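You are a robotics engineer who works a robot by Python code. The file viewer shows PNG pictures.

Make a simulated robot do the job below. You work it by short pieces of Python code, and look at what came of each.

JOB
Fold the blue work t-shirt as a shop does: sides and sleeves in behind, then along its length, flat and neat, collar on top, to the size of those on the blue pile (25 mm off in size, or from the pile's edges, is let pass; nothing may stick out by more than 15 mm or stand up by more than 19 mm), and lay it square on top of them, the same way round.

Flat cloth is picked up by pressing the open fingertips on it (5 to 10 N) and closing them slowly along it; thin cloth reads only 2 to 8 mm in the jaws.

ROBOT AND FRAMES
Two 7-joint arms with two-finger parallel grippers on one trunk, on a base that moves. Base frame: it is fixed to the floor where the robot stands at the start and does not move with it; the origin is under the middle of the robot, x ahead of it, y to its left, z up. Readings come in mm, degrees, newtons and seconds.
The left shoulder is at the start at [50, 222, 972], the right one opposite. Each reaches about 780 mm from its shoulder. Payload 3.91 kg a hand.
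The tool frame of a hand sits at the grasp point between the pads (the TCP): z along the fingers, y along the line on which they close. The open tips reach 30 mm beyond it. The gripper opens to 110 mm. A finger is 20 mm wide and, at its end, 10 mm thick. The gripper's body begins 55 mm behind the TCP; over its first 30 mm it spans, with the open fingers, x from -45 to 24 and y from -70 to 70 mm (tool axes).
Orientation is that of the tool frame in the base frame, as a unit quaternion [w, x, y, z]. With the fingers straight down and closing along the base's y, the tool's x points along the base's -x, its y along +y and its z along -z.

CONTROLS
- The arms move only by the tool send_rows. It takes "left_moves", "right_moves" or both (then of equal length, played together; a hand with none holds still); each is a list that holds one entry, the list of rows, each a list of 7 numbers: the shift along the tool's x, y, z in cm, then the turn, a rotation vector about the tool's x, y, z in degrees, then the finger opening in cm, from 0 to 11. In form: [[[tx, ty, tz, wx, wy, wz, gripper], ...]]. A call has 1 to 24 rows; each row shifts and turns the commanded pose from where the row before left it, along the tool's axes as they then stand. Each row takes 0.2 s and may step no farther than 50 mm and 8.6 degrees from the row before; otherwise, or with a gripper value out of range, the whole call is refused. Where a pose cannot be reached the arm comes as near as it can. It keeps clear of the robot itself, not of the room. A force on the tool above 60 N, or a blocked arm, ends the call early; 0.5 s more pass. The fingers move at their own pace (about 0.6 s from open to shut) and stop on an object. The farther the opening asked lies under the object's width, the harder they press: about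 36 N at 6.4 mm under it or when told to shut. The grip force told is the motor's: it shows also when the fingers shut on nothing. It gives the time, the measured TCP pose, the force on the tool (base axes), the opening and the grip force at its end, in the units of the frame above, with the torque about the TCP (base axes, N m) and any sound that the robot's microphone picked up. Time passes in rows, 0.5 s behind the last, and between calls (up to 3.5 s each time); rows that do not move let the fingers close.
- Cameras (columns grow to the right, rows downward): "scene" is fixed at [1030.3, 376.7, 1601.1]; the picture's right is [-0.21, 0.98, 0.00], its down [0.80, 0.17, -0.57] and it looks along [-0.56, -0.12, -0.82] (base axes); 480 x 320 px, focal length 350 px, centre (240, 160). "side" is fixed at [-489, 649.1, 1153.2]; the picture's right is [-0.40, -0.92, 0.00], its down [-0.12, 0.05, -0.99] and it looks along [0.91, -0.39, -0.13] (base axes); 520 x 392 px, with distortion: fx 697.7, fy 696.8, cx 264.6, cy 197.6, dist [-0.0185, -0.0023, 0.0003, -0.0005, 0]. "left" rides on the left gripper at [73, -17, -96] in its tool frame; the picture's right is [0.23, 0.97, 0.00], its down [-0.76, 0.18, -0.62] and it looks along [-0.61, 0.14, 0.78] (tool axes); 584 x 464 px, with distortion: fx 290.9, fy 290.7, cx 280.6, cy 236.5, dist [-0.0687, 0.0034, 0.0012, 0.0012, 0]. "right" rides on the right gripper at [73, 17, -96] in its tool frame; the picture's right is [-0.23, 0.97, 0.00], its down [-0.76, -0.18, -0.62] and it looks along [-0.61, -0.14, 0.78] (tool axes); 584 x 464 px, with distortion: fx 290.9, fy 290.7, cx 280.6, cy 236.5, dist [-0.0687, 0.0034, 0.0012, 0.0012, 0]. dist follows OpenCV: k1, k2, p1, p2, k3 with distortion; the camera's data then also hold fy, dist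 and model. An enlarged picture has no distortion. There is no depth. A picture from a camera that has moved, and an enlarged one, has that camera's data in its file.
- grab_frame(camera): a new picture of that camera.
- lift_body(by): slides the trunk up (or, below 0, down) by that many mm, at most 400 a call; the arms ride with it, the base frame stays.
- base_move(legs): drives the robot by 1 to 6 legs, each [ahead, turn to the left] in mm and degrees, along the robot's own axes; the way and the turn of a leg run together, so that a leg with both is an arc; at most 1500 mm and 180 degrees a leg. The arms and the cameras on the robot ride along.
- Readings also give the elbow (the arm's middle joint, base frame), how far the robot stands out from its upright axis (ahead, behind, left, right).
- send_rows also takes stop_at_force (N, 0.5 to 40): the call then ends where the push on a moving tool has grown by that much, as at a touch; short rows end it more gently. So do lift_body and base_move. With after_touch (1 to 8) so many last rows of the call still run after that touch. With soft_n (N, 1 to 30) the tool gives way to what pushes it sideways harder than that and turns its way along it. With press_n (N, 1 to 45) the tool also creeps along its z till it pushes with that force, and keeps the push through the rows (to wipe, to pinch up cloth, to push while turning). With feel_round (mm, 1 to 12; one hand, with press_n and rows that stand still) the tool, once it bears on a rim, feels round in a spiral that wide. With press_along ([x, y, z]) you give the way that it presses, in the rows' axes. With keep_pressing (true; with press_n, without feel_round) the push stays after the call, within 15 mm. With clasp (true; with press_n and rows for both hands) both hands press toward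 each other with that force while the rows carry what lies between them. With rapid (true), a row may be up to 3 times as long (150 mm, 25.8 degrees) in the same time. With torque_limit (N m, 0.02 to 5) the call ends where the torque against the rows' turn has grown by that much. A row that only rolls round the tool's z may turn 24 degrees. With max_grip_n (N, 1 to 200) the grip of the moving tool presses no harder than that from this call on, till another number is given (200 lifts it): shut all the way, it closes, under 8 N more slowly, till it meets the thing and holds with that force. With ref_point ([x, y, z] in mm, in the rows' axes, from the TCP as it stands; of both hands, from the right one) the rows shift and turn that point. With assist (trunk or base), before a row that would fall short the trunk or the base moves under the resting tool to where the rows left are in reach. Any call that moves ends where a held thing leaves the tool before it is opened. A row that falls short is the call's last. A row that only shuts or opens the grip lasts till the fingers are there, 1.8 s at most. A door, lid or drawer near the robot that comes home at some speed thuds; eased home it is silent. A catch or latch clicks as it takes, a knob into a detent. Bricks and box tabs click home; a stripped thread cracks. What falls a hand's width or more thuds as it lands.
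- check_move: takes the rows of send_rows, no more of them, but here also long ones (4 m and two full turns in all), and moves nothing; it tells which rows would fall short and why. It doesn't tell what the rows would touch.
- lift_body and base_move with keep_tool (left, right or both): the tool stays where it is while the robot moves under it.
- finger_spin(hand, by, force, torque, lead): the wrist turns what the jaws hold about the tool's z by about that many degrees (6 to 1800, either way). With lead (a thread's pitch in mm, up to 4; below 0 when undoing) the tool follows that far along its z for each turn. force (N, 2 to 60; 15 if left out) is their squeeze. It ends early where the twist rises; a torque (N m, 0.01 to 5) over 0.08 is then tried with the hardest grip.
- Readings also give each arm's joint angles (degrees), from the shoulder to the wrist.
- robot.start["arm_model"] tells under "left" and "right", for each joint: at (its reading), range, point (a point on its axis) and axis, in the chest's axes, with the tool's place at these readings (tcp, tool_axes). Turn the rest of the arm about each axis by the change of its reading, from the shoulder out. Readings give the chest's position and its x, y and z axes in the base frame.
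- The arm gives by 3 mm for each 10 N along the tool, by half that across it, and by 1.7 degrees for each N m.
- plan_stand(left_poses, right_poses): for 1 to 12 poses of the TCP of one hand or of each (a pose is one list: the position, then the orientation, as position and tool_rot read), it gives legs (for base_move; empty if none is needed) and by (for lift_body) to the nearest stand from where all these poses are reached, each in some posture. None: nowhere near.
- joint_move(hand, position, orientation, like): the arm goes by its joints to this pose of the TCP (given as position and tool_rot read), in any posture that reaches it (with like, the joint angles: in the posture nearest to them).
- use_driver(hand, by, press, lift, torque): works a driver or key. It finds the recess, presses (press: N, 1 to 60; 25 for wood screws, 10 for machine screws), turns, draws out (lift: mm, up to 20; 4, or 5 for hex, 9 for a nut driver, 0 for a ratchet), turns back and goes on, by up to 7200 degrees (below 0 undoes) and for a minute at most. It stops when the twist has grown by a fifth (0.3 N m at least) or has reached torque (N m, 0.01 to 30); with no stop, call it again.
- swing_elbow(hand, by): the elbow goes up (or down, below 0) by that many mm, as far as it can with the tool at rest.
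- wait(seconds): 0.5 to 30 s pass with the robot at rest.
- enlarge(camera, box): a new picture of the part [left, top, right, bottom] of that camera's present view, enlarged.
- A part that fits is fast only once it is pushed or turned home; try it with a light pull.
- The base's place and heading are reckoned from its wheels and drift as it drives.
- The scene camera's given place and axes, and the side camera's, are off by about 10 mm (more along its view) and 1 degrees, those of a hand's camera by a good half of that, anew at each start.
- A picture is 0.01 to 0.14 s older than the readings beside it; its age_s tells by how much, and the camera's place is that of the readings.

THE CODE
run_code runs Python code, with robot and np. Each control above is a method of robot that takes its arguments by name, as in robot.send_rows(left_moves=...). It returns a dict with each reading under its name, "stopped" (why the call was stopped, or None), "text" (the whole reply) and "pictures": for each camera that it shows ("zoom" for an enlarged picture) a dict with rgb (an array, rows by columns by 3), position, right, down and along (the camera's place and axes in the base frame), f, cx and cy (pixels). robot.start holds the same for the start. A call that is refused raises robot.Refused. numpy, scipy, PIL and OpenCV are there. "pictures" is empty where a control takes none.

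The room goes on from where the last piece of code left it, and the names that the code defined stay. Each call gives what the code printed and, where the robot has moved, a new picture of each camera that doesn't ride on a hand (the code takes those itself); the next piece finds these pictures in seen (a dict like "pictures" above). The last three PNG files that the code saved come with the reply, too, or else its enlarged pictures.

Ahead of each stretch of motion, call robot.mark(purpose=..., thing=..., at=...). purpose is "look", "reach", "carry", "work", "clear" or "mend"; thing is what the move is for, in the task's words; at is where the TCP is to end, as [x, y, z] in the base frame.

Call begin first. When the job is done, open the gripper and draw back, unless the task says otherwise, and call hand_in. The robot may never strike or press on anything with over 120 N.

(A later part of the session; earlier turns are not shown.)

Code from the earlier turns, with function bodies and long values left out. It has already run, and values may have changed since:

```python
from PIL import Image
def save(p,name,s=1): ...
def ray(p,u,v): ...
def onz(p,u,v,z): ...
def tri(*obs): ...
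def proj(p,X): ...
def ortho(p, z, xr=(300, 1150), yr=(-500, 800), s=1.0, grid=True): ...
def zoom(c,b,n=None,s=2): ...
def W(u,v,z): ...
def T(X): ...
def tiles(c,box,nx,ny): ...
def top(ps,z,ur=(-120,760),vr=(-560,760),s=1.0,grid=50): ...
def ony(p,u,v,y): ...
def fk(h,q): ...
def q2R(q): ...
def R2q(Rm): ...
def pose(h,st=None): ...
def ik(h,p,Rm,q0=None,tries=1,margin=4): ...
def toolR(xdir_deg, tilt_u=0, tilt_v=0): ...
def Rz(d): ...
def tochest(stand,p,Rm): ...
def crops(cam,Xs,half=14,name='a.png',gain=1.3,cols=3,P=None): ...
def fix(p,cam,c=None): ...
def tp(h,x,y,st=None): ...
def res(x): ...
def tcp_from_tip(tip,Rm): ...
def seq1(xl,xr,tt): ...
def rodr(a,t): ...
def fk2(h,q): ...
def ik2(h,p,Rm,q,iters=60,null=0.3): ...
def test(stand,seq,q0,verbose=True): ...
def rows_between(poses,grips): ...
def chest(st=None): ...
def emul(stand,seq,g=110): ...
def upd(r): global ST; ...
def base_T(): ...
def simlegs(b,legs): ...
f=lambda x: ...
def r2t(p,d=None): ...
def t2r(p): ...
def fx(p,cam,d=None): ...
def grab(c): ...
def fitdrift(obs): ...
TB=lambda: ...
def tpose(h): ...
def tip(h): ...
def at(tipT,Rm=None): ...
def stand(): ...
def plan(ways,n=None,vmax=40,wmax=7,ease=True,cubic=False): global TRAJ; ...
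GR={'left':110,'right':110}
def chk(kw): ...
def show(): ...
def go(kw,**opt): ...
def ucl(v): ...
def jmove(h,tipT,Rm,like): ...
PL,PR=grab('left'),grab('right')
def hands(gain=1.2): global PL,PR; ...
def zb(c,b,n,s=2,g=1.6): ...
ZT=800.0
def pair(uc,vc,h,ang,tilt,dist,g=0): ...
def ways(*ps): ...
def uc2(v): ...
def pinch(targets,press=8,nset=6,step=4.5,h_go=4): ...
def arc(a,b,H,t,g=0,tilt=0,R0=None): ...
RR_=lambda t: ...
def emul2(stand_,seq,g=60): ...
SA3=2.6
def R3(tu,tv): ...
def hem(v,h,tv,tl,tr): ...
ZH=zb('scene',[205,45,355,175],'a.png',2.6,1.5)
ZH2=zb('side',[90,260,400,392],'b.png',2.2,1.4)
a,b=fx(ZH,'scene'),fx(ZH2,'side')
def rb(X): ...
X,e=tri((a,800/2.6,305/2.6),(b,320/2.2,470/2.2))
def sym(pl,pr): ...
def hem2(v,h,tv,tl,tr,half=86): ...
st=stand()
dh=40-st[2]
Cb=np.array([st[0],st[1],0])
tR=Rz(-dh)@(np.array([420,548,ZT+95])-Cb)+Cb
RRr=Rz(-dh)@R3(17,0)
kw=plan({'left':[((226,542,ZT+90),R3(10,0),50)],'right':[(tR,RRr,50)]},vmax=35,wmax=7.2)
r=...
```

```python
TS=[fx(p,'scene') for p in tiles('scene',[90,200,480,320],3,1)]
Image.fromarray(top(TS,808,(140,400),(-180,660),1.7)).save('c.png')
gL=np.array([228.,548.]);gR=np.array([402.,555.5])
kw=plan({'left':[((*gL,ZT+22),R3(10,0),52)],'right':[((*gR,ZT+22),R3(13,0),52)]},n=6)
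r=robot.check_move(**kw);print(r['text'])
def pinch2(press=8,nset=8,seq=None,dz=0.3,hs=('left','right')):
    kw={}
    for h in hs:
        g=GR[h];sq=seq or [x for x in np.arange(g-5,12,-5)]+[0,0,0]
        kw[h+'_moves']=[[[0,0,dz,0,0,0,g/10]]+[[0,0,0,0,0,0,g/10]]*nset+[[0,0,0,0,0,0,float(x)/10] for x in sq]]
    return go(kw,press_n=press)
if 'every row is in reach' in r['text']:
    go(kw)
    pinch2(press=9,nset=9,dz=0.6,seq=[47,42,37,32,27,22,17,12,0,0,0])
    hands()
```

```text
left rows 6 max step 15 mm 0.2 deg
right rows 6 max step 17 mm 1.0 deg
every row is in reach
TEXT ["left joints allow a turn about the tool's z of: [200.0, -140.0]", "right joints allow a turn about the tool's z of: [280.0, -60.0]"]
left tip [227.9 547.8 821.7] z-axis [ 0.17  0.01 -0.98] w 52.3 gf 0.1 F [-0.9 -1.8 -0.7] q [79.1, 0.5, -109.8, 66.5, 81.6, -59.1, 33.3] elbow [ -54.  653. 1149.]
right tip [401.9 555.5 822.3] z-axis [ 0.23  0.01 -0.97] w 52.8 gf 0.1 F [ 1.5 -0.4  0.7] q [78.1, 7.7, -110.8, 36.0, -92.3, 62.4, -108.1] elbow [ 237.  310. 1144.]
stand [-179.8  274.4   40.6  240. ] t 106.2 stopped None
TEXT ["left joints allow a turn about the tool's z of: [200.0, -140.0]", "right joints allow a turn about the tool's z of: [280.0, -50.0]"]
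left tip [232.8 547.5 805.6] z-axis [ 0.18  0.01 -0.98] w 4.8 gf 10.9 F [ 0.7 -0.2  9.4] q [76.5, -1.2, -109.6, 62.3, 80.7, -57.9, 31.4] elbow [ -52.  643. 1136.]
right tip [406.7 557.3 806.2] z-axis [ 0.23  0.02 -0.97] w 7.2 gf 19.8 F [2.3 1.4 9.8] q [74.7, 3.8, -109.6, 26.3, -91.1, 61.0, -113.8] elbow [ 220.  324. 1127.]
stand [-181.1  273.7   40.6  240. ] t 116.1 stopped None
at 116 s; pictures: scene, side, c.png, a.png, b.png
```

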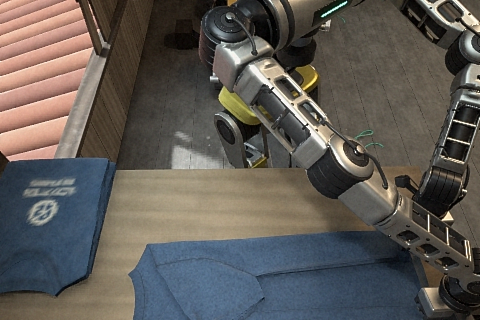

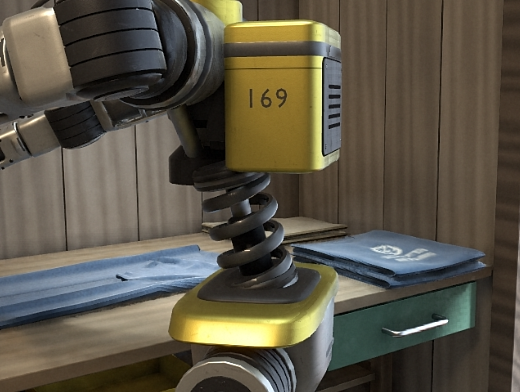

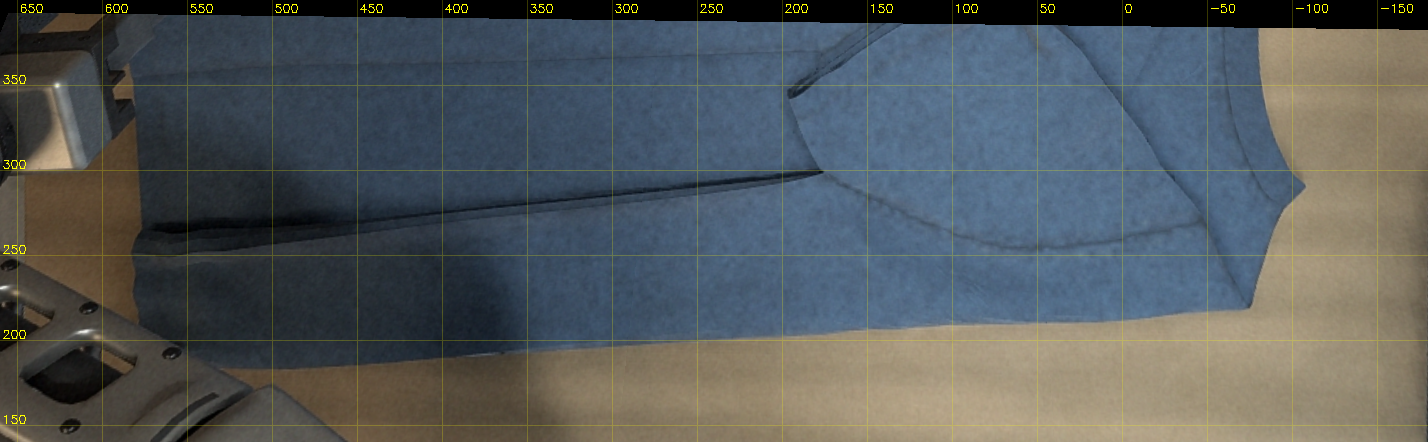

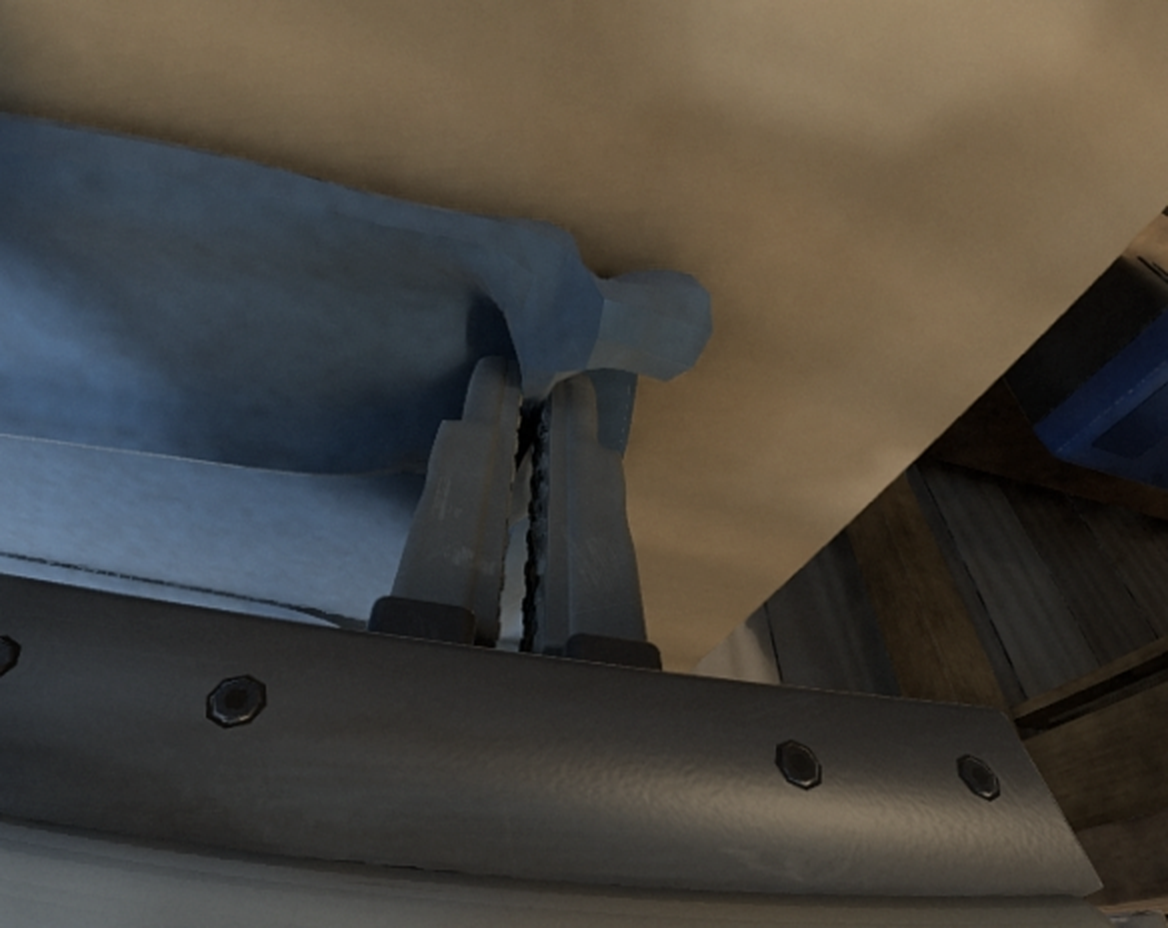

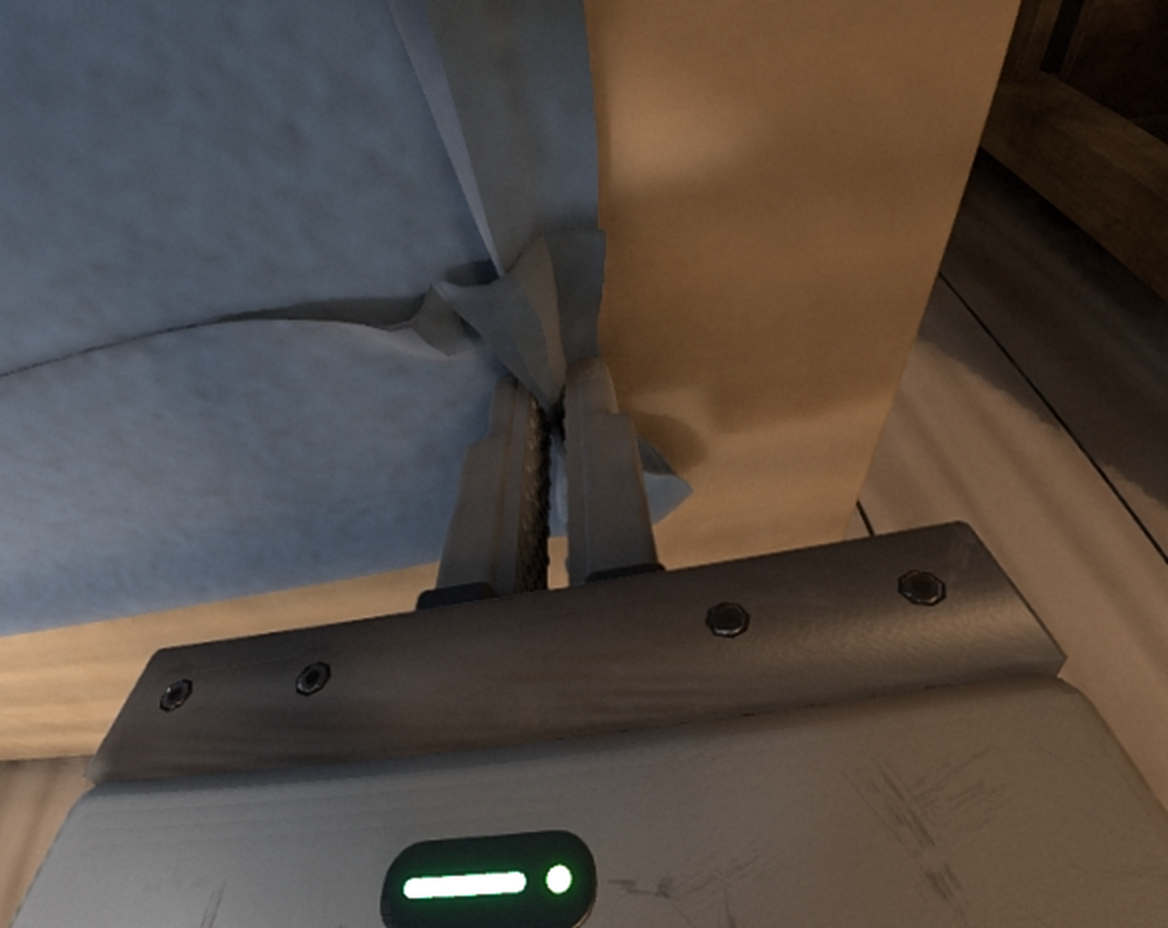

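```python
zb('left',[190,100,370,260],'a.png',2,2.2);zb('right',[190,100,370,270],'b.png',2,2.2);zb('scene',[380,220,480,320],'c.png',2.5,2)
```

```text
at 116 s; pictures: a.png, b.png, c.png
```

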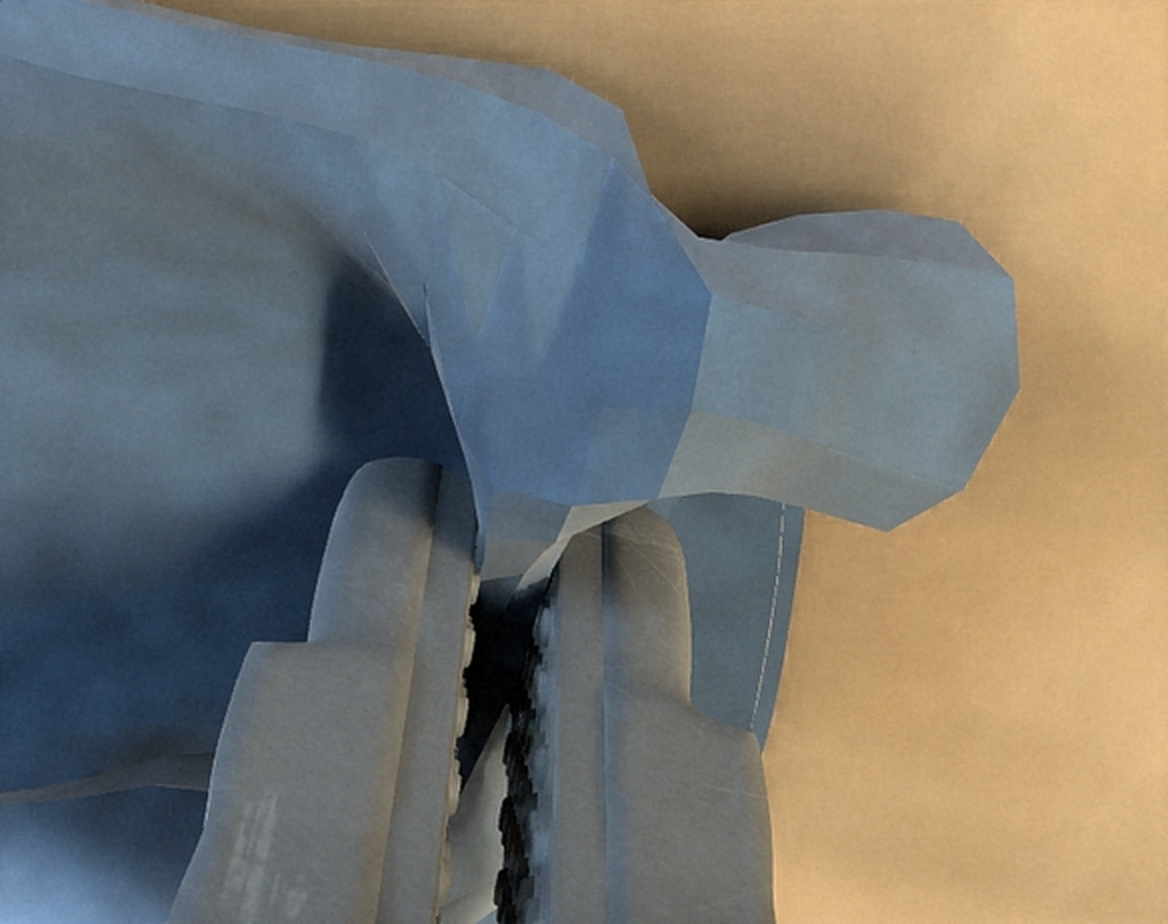

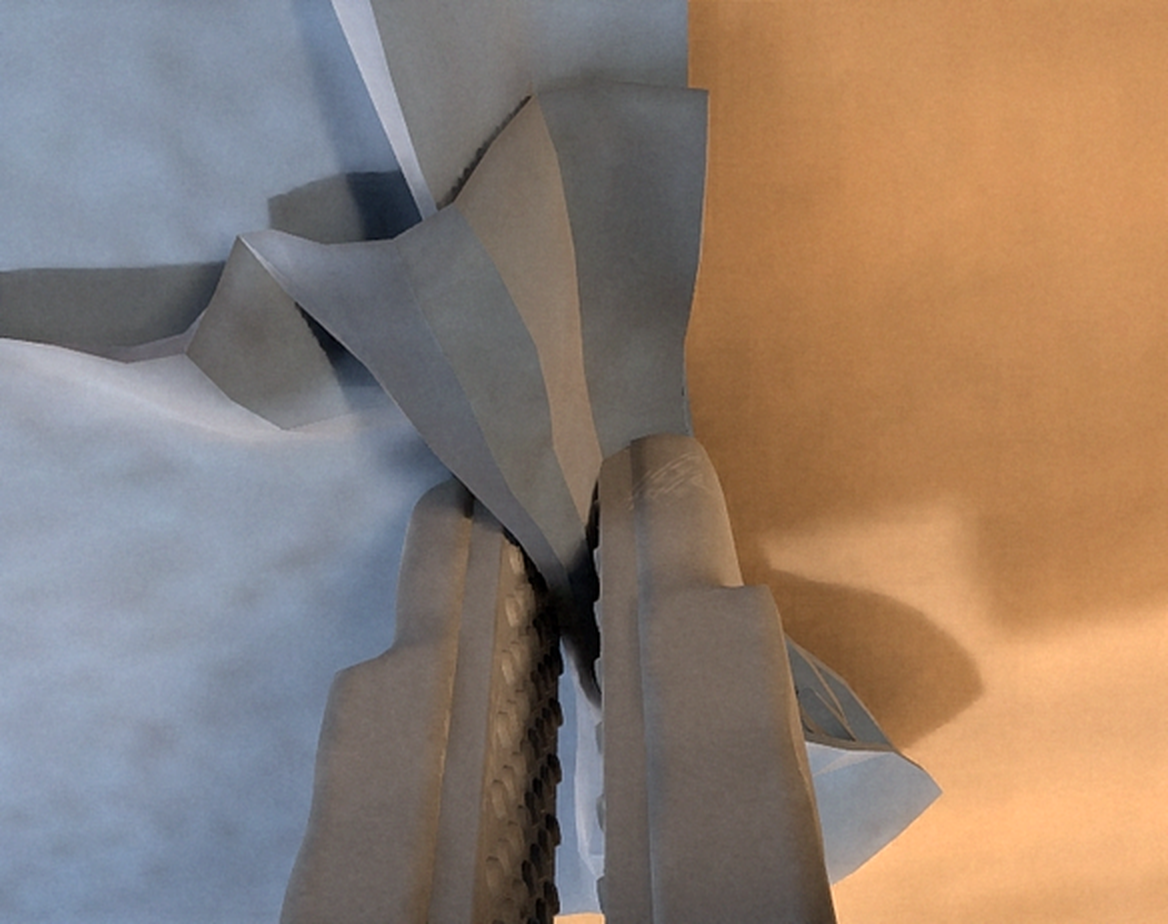

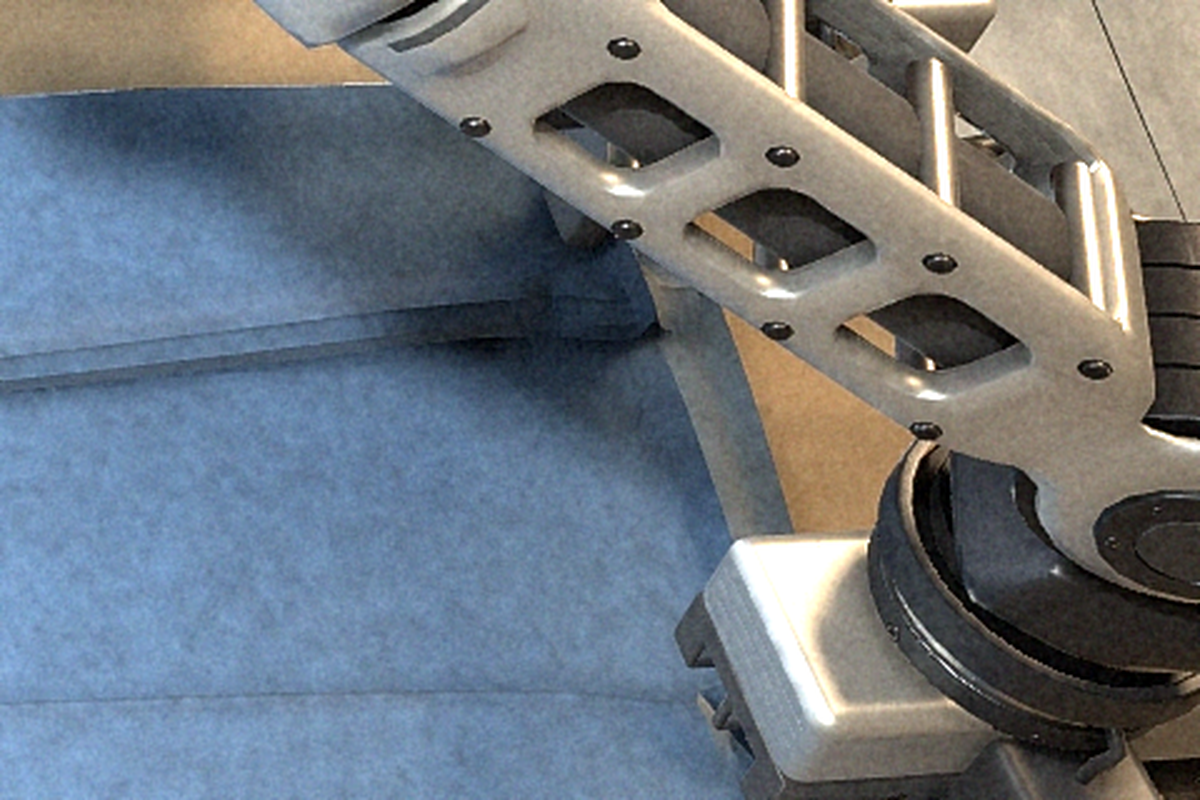

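```python
def hem3(v,h,tv,tl=10,tr=13,half=88,g=0,u0=319.7,ang=2.7):
    u=u0-(v-552.4)*np.tan(np.radians(ang));d=np.array([np.cos(np.radians(ang)),np.sin(np.radians(ang)),0]);c=np.array([u,v,ZT+h])
    return {'left':(c-half*d,R3(tl,tv),g),'right':(c+half*d,R3(tr,tv),g)}
w=ways(hem3(562,35,4),hem3(600,110,19),hem3(640,205,34),hem3(632,243,35),hem3(560,256,26),hem3(480,245,18),hem3(440,226,15))
kw=plan(w,n=24)
r=robot.check_move(**kw);print(r['text'])
if 'every row is in reach' in r['text']:
    robot.mark(purpose='work',thing='blue work t-shirt: fold along its length, hem to collar',at=at((245,250,ZT+28)))
    go(kw);hands()
    TS=[fx(p,'scene') for p in tiles('scene',[90,180,480,320],3,1)]
    Image.fromarray(top(TS,808,(100,400),(-180,660),1.7)).save('c.png')
```

```text
left rows 24 max step 23 mm 3.5 deg
right rows 24 max step 23 mm 3.5 deg
every row is in reach
TEXT ["left joints allow a turn about the tool's z of: [220.0, -120.0]", "right joints allow a turn about the tool's z of: [270.0, -70.0]"]
left tip [ 236.7  436.8 1019.9] z-axis [ 0.16  0.26 -0.95] w 4.1 gf 7.7 F [-1.7 -1.1 -0.5] q [102.1, -17.3, -99.6, 71.8, 87.9, -86.4, 49.6] elbow [ -10.  572. 1267.]
right tip [ 413.3  444.4 1021.6] z-axis [ 0.21  0.25 -0.94] w 6.7 gf 17.6 F [1.1 3.1 0.1] q [102.6, 49.3, -104.9, 90.1, -92.0, 68.2, -98.6] elbow [ 297.  110. 1253.]
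stand [-179.7  274.6   40.6  240.6] t 121.3 stopped None
at 122 s; pictures: scene, side, a.png, b.png, c.png
```

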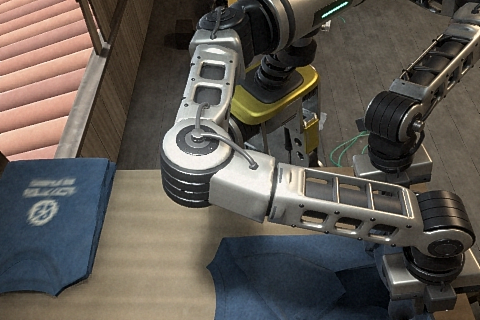

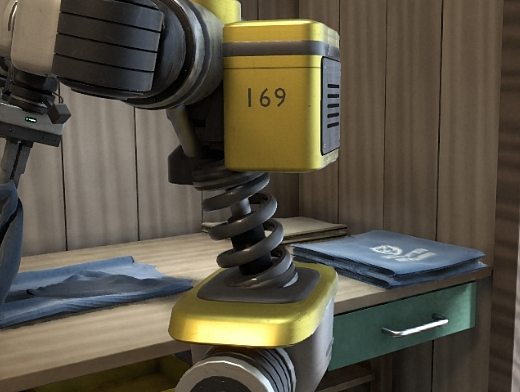

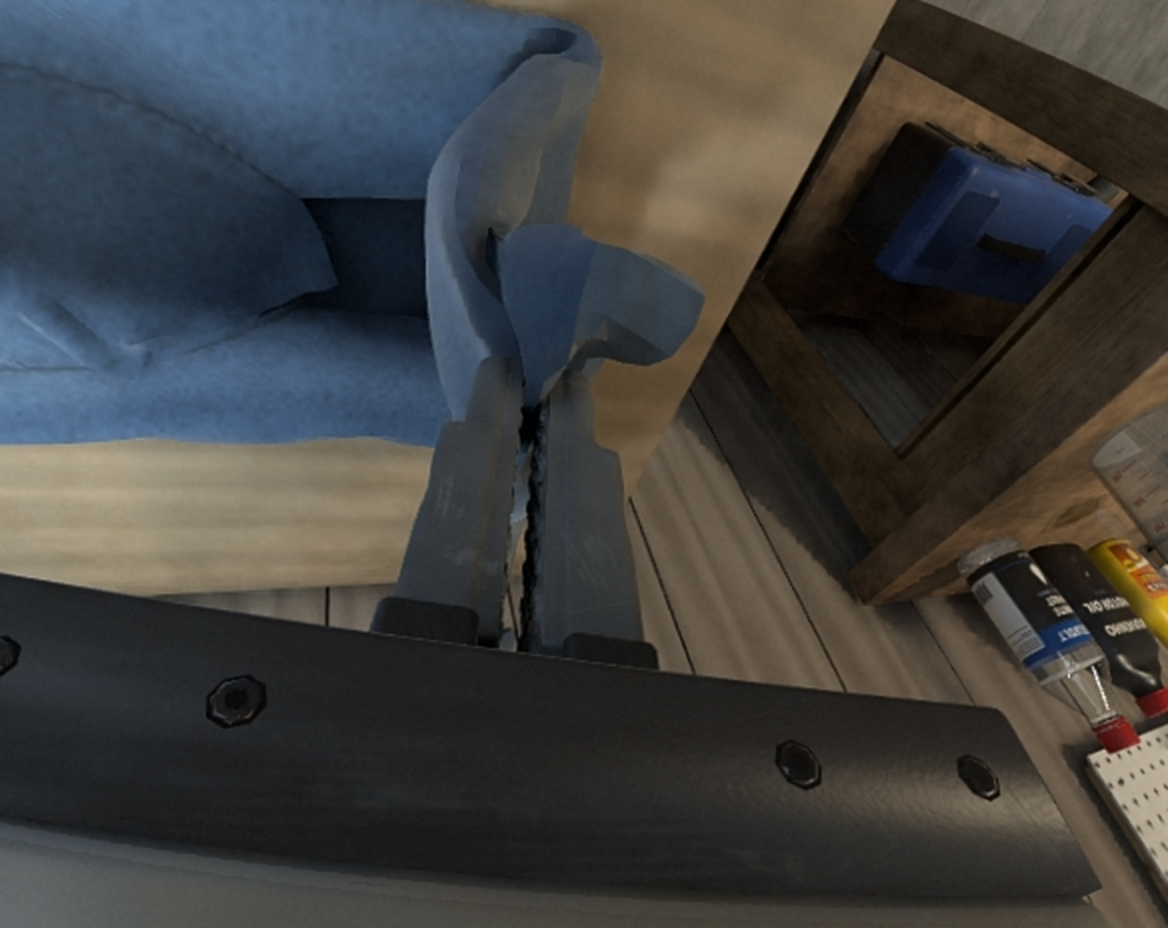

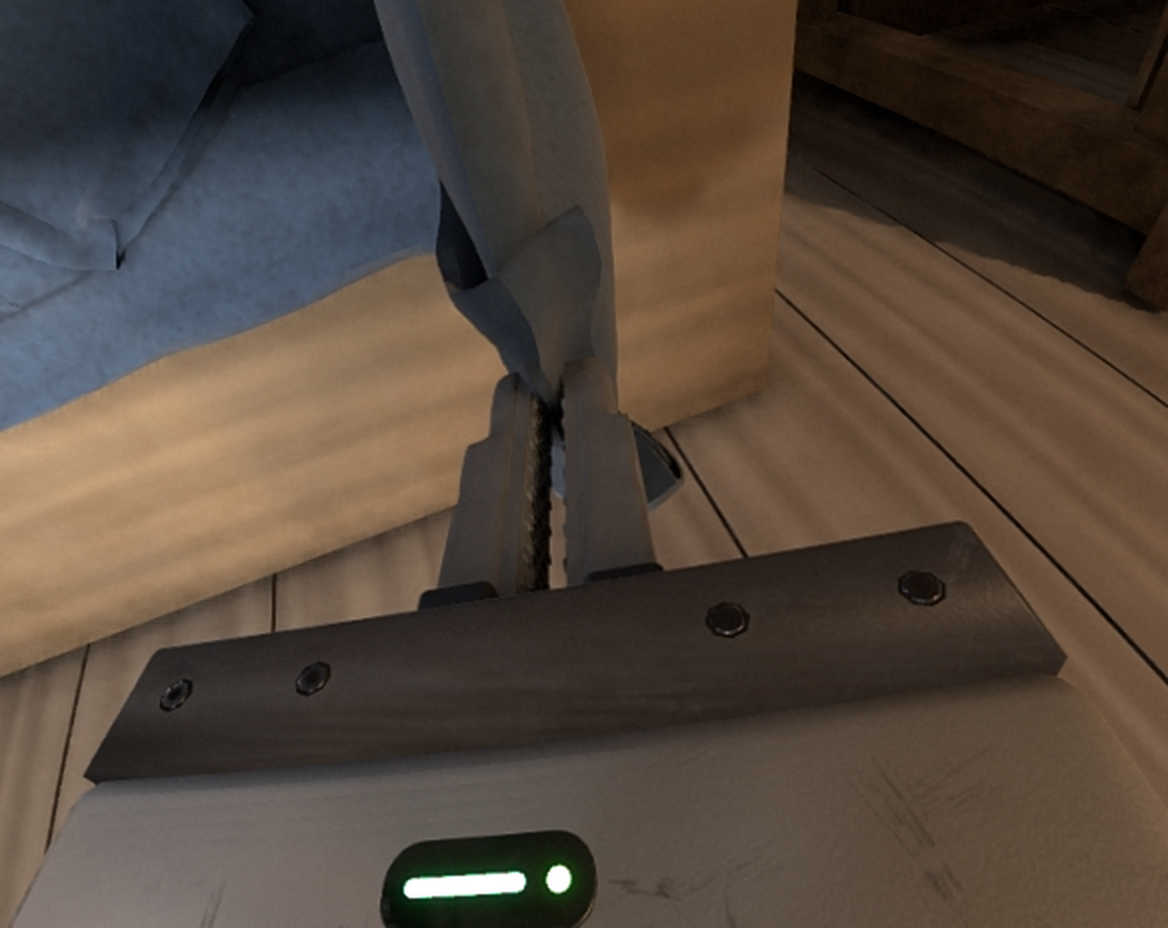

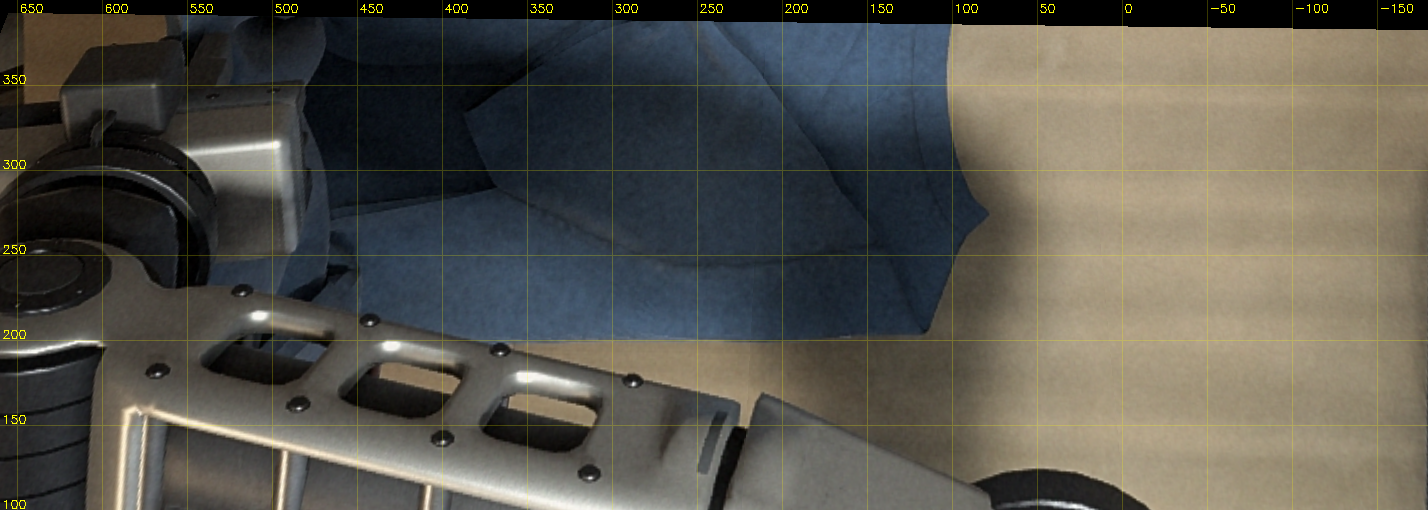

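```python
zb('side',[0,130,200,340],'a.png',2.4,1.6);zb('left',[170,0,370,240],'b.png',2,1.9);zb('scene',[340,220,480,320],'c.png',2.5,2.2)
```

```text
at 122 s; pictures: a.png, b.png, c.png
```

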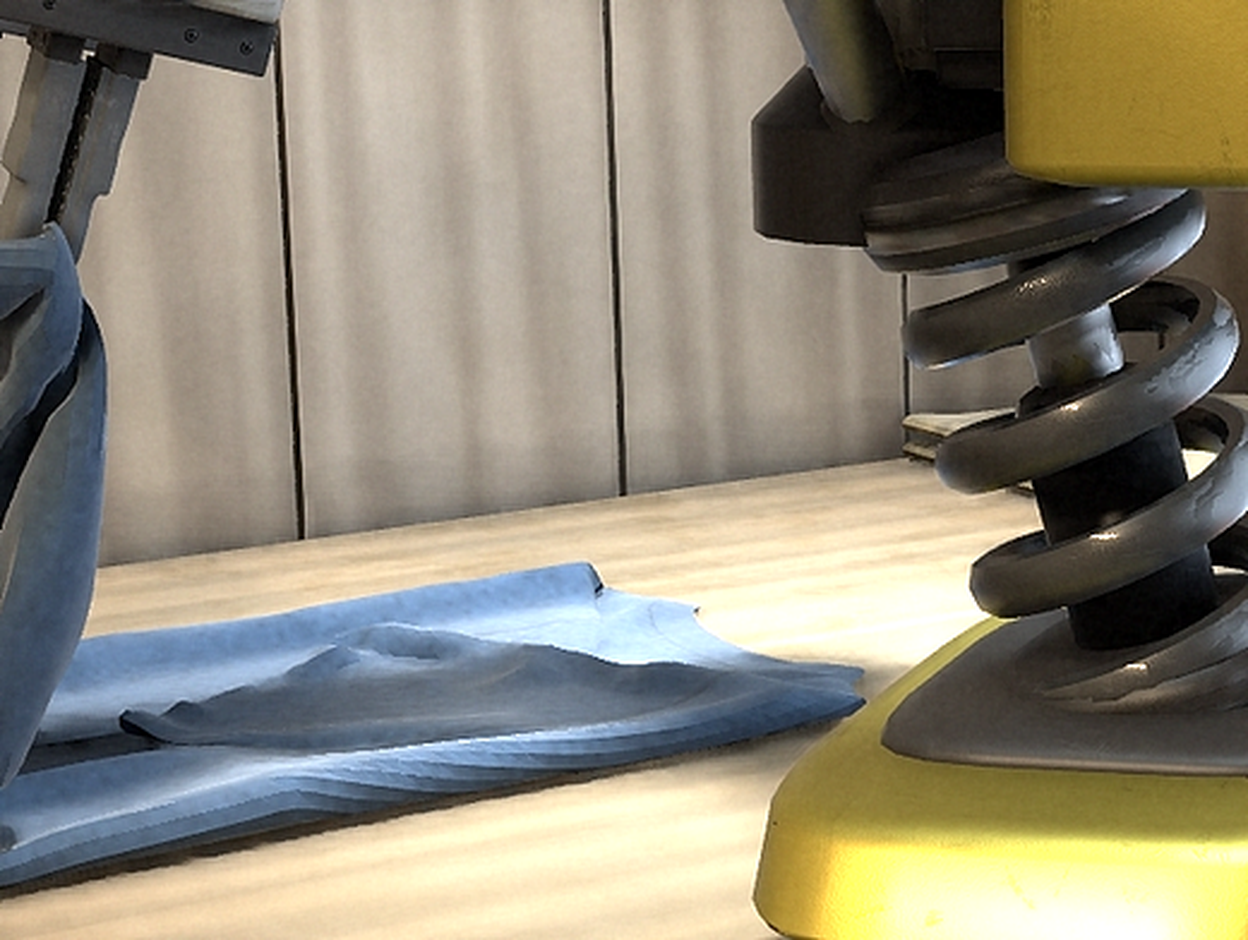

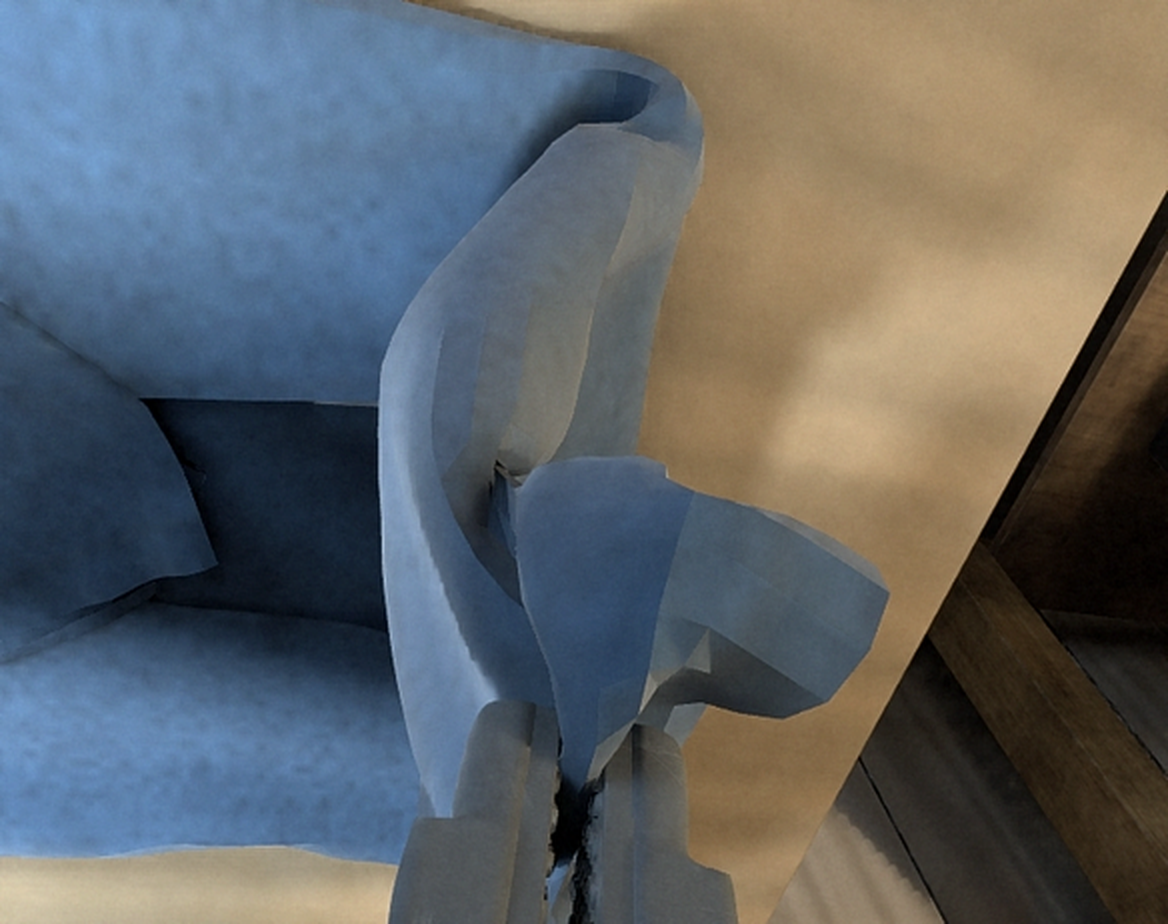

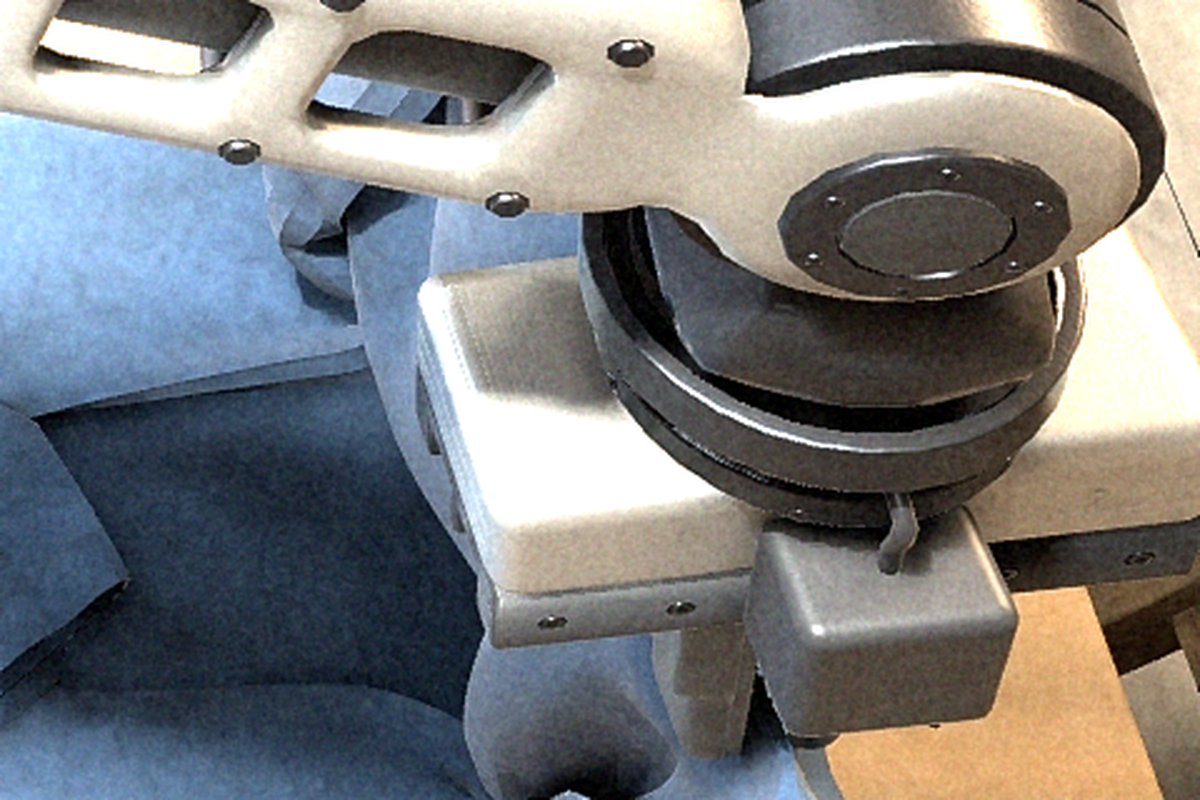

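```python
def hem4(v,h,tv,tl=10,tr=13,half=88,g=0,u0=335,ang=1.5):
    u=u0-(v-178)*np.tan(np.radians(ang))*1.3;d=np.array([np.cos(np.radians(ang)),np.sin(np.radians(ang)),0]);c=np.array([u,v,ZT+h])
    f=lambda t:Rz(ang-SA3)@R3(t,tv)
    return {'left':(c-half*d,f(tl),g),'right':(c+half*d,f(tr),g)}
for hd in(14,8,2,-4):
    P_=[hem4(440,224,15),hem4(350,200,15),hem4(260,130,15),hem4(178,30,12),hem4(175,30,0),hem4(80,22,-8),hem4(150,60,0,10,15,100),hem4(150,8,0,10,15,100)]
    print(hd,emul2((-180,274,hd,240),{h:[p[h][:2] for p in P_] for h in('left','right')}))
```

```text
14 left hand would fall short: row 4, 5, 6, 7, 8 (row 4: joint 2 at its end (1 is at the shoulder); short by 67.0 mm and 2.0 degrees; no clear posture reaches the last pose from here; it does with the tool turned by [-11.0, -10.0, -3.0] degrees about the base axes; with assist the robot looks for a place from which the rows are in reach)
8 left hand would fall short: row 4, 6, 7 (row 4: joint 2 at its end (1 is at the shoulder); short by 16.0 mm and 0.0 degrees; another posture of the arm reaches the last pose; with assist the robot looks for a place from which the rows are in reach)
2 right hand would fall short: row 1 (row 1: joint 2 at its end (1 is at the shoulder); short by 8.0 mm and 1.0 degrees; another posture of the arm reaches the last pose; with assist the robot looks for a place from which the rows are in reach)
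-4 right hand would fall short: row 1, 2 (row 1: joint 2 at its end (1 is at the shoulder); short by 47.0 mm and 4.0 degrees; the last pose is in reach with the trunk moved by -200.0 mm; with assist the robot looks for a place from which the rows are in reach)
at 122 s; pictures: scene, side
```

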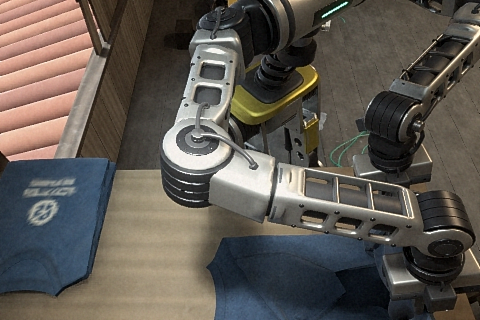

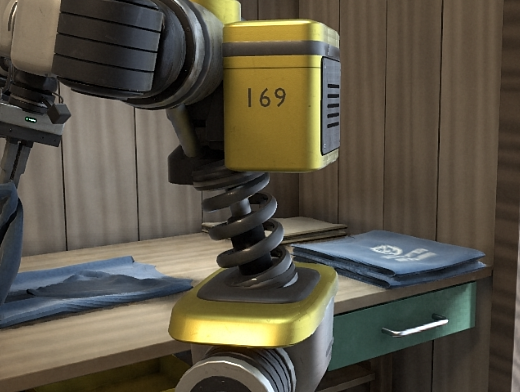

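```python
r=upd(robot.base_move(legs=[[0,-36.5]],keep_tool='both'));show();print([l for l in r['text'].split('\n') if not l.startswith(('left_','right_'))])
hands()
TS=[fx(p,'scene') for p in tiles('scene',[90,180,480,320],3,1)]
A_=top(TS,806,(150,520),(40,660),1.6);B_=top(fx(PL,'left'),806,(150,520),(40,660),1.6);C_=top(fx(PR,'right'),806,(150,520),(40,660),1.6)
Image.fromarray(np.clip(np.vstack([A_[200:],B_,C_[:400]])*1.3,0,255).astype(np.uint8)).save('c.png')
```

```text
left tip [ 238.8  433.6 1020.8] z-axis [ 0.16  0.26 -0.95] w 4.1 gf 8.2 F [-1.  -1.1 -0.9] q [107.1, 28.8, -105.8, 109.8, 88.7, -90.5, 75.9] elbow [ 107.  643. 1285.]
right tip [ 414.4  440.1 1021.5] z-axis [ 0.21  0.25 -0.94] w 6.7 gf 17.1 F [ 2.1 -2.   0.6] q [93.0, -21.3, -94.9, 18.9, -81.5, 71.5, -136.6] elbow [ 145.  200. 1223.]
stand [-179.7  274.4    3.7  239.1] t 127.8 stopped None
['time_s: 127.8', 'trunk travel left (down, up): [-453.0, 29.0]', 'robot x, y, heading: [296.8, 343.5, 15.7]', 'stands out: [630.0, 290.0, 410.0, 290.0]', 'chest position: [296.6, 344.4, 1211.1]', 'chest axes: [[0.9618, 0.2739, -0.0001], [-0.2739, 0.9618, 0.0], [0.0001, 0.0, 1.0]]']
at 128 s; pictures: scene, side, a.png, b.png, c.png
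```

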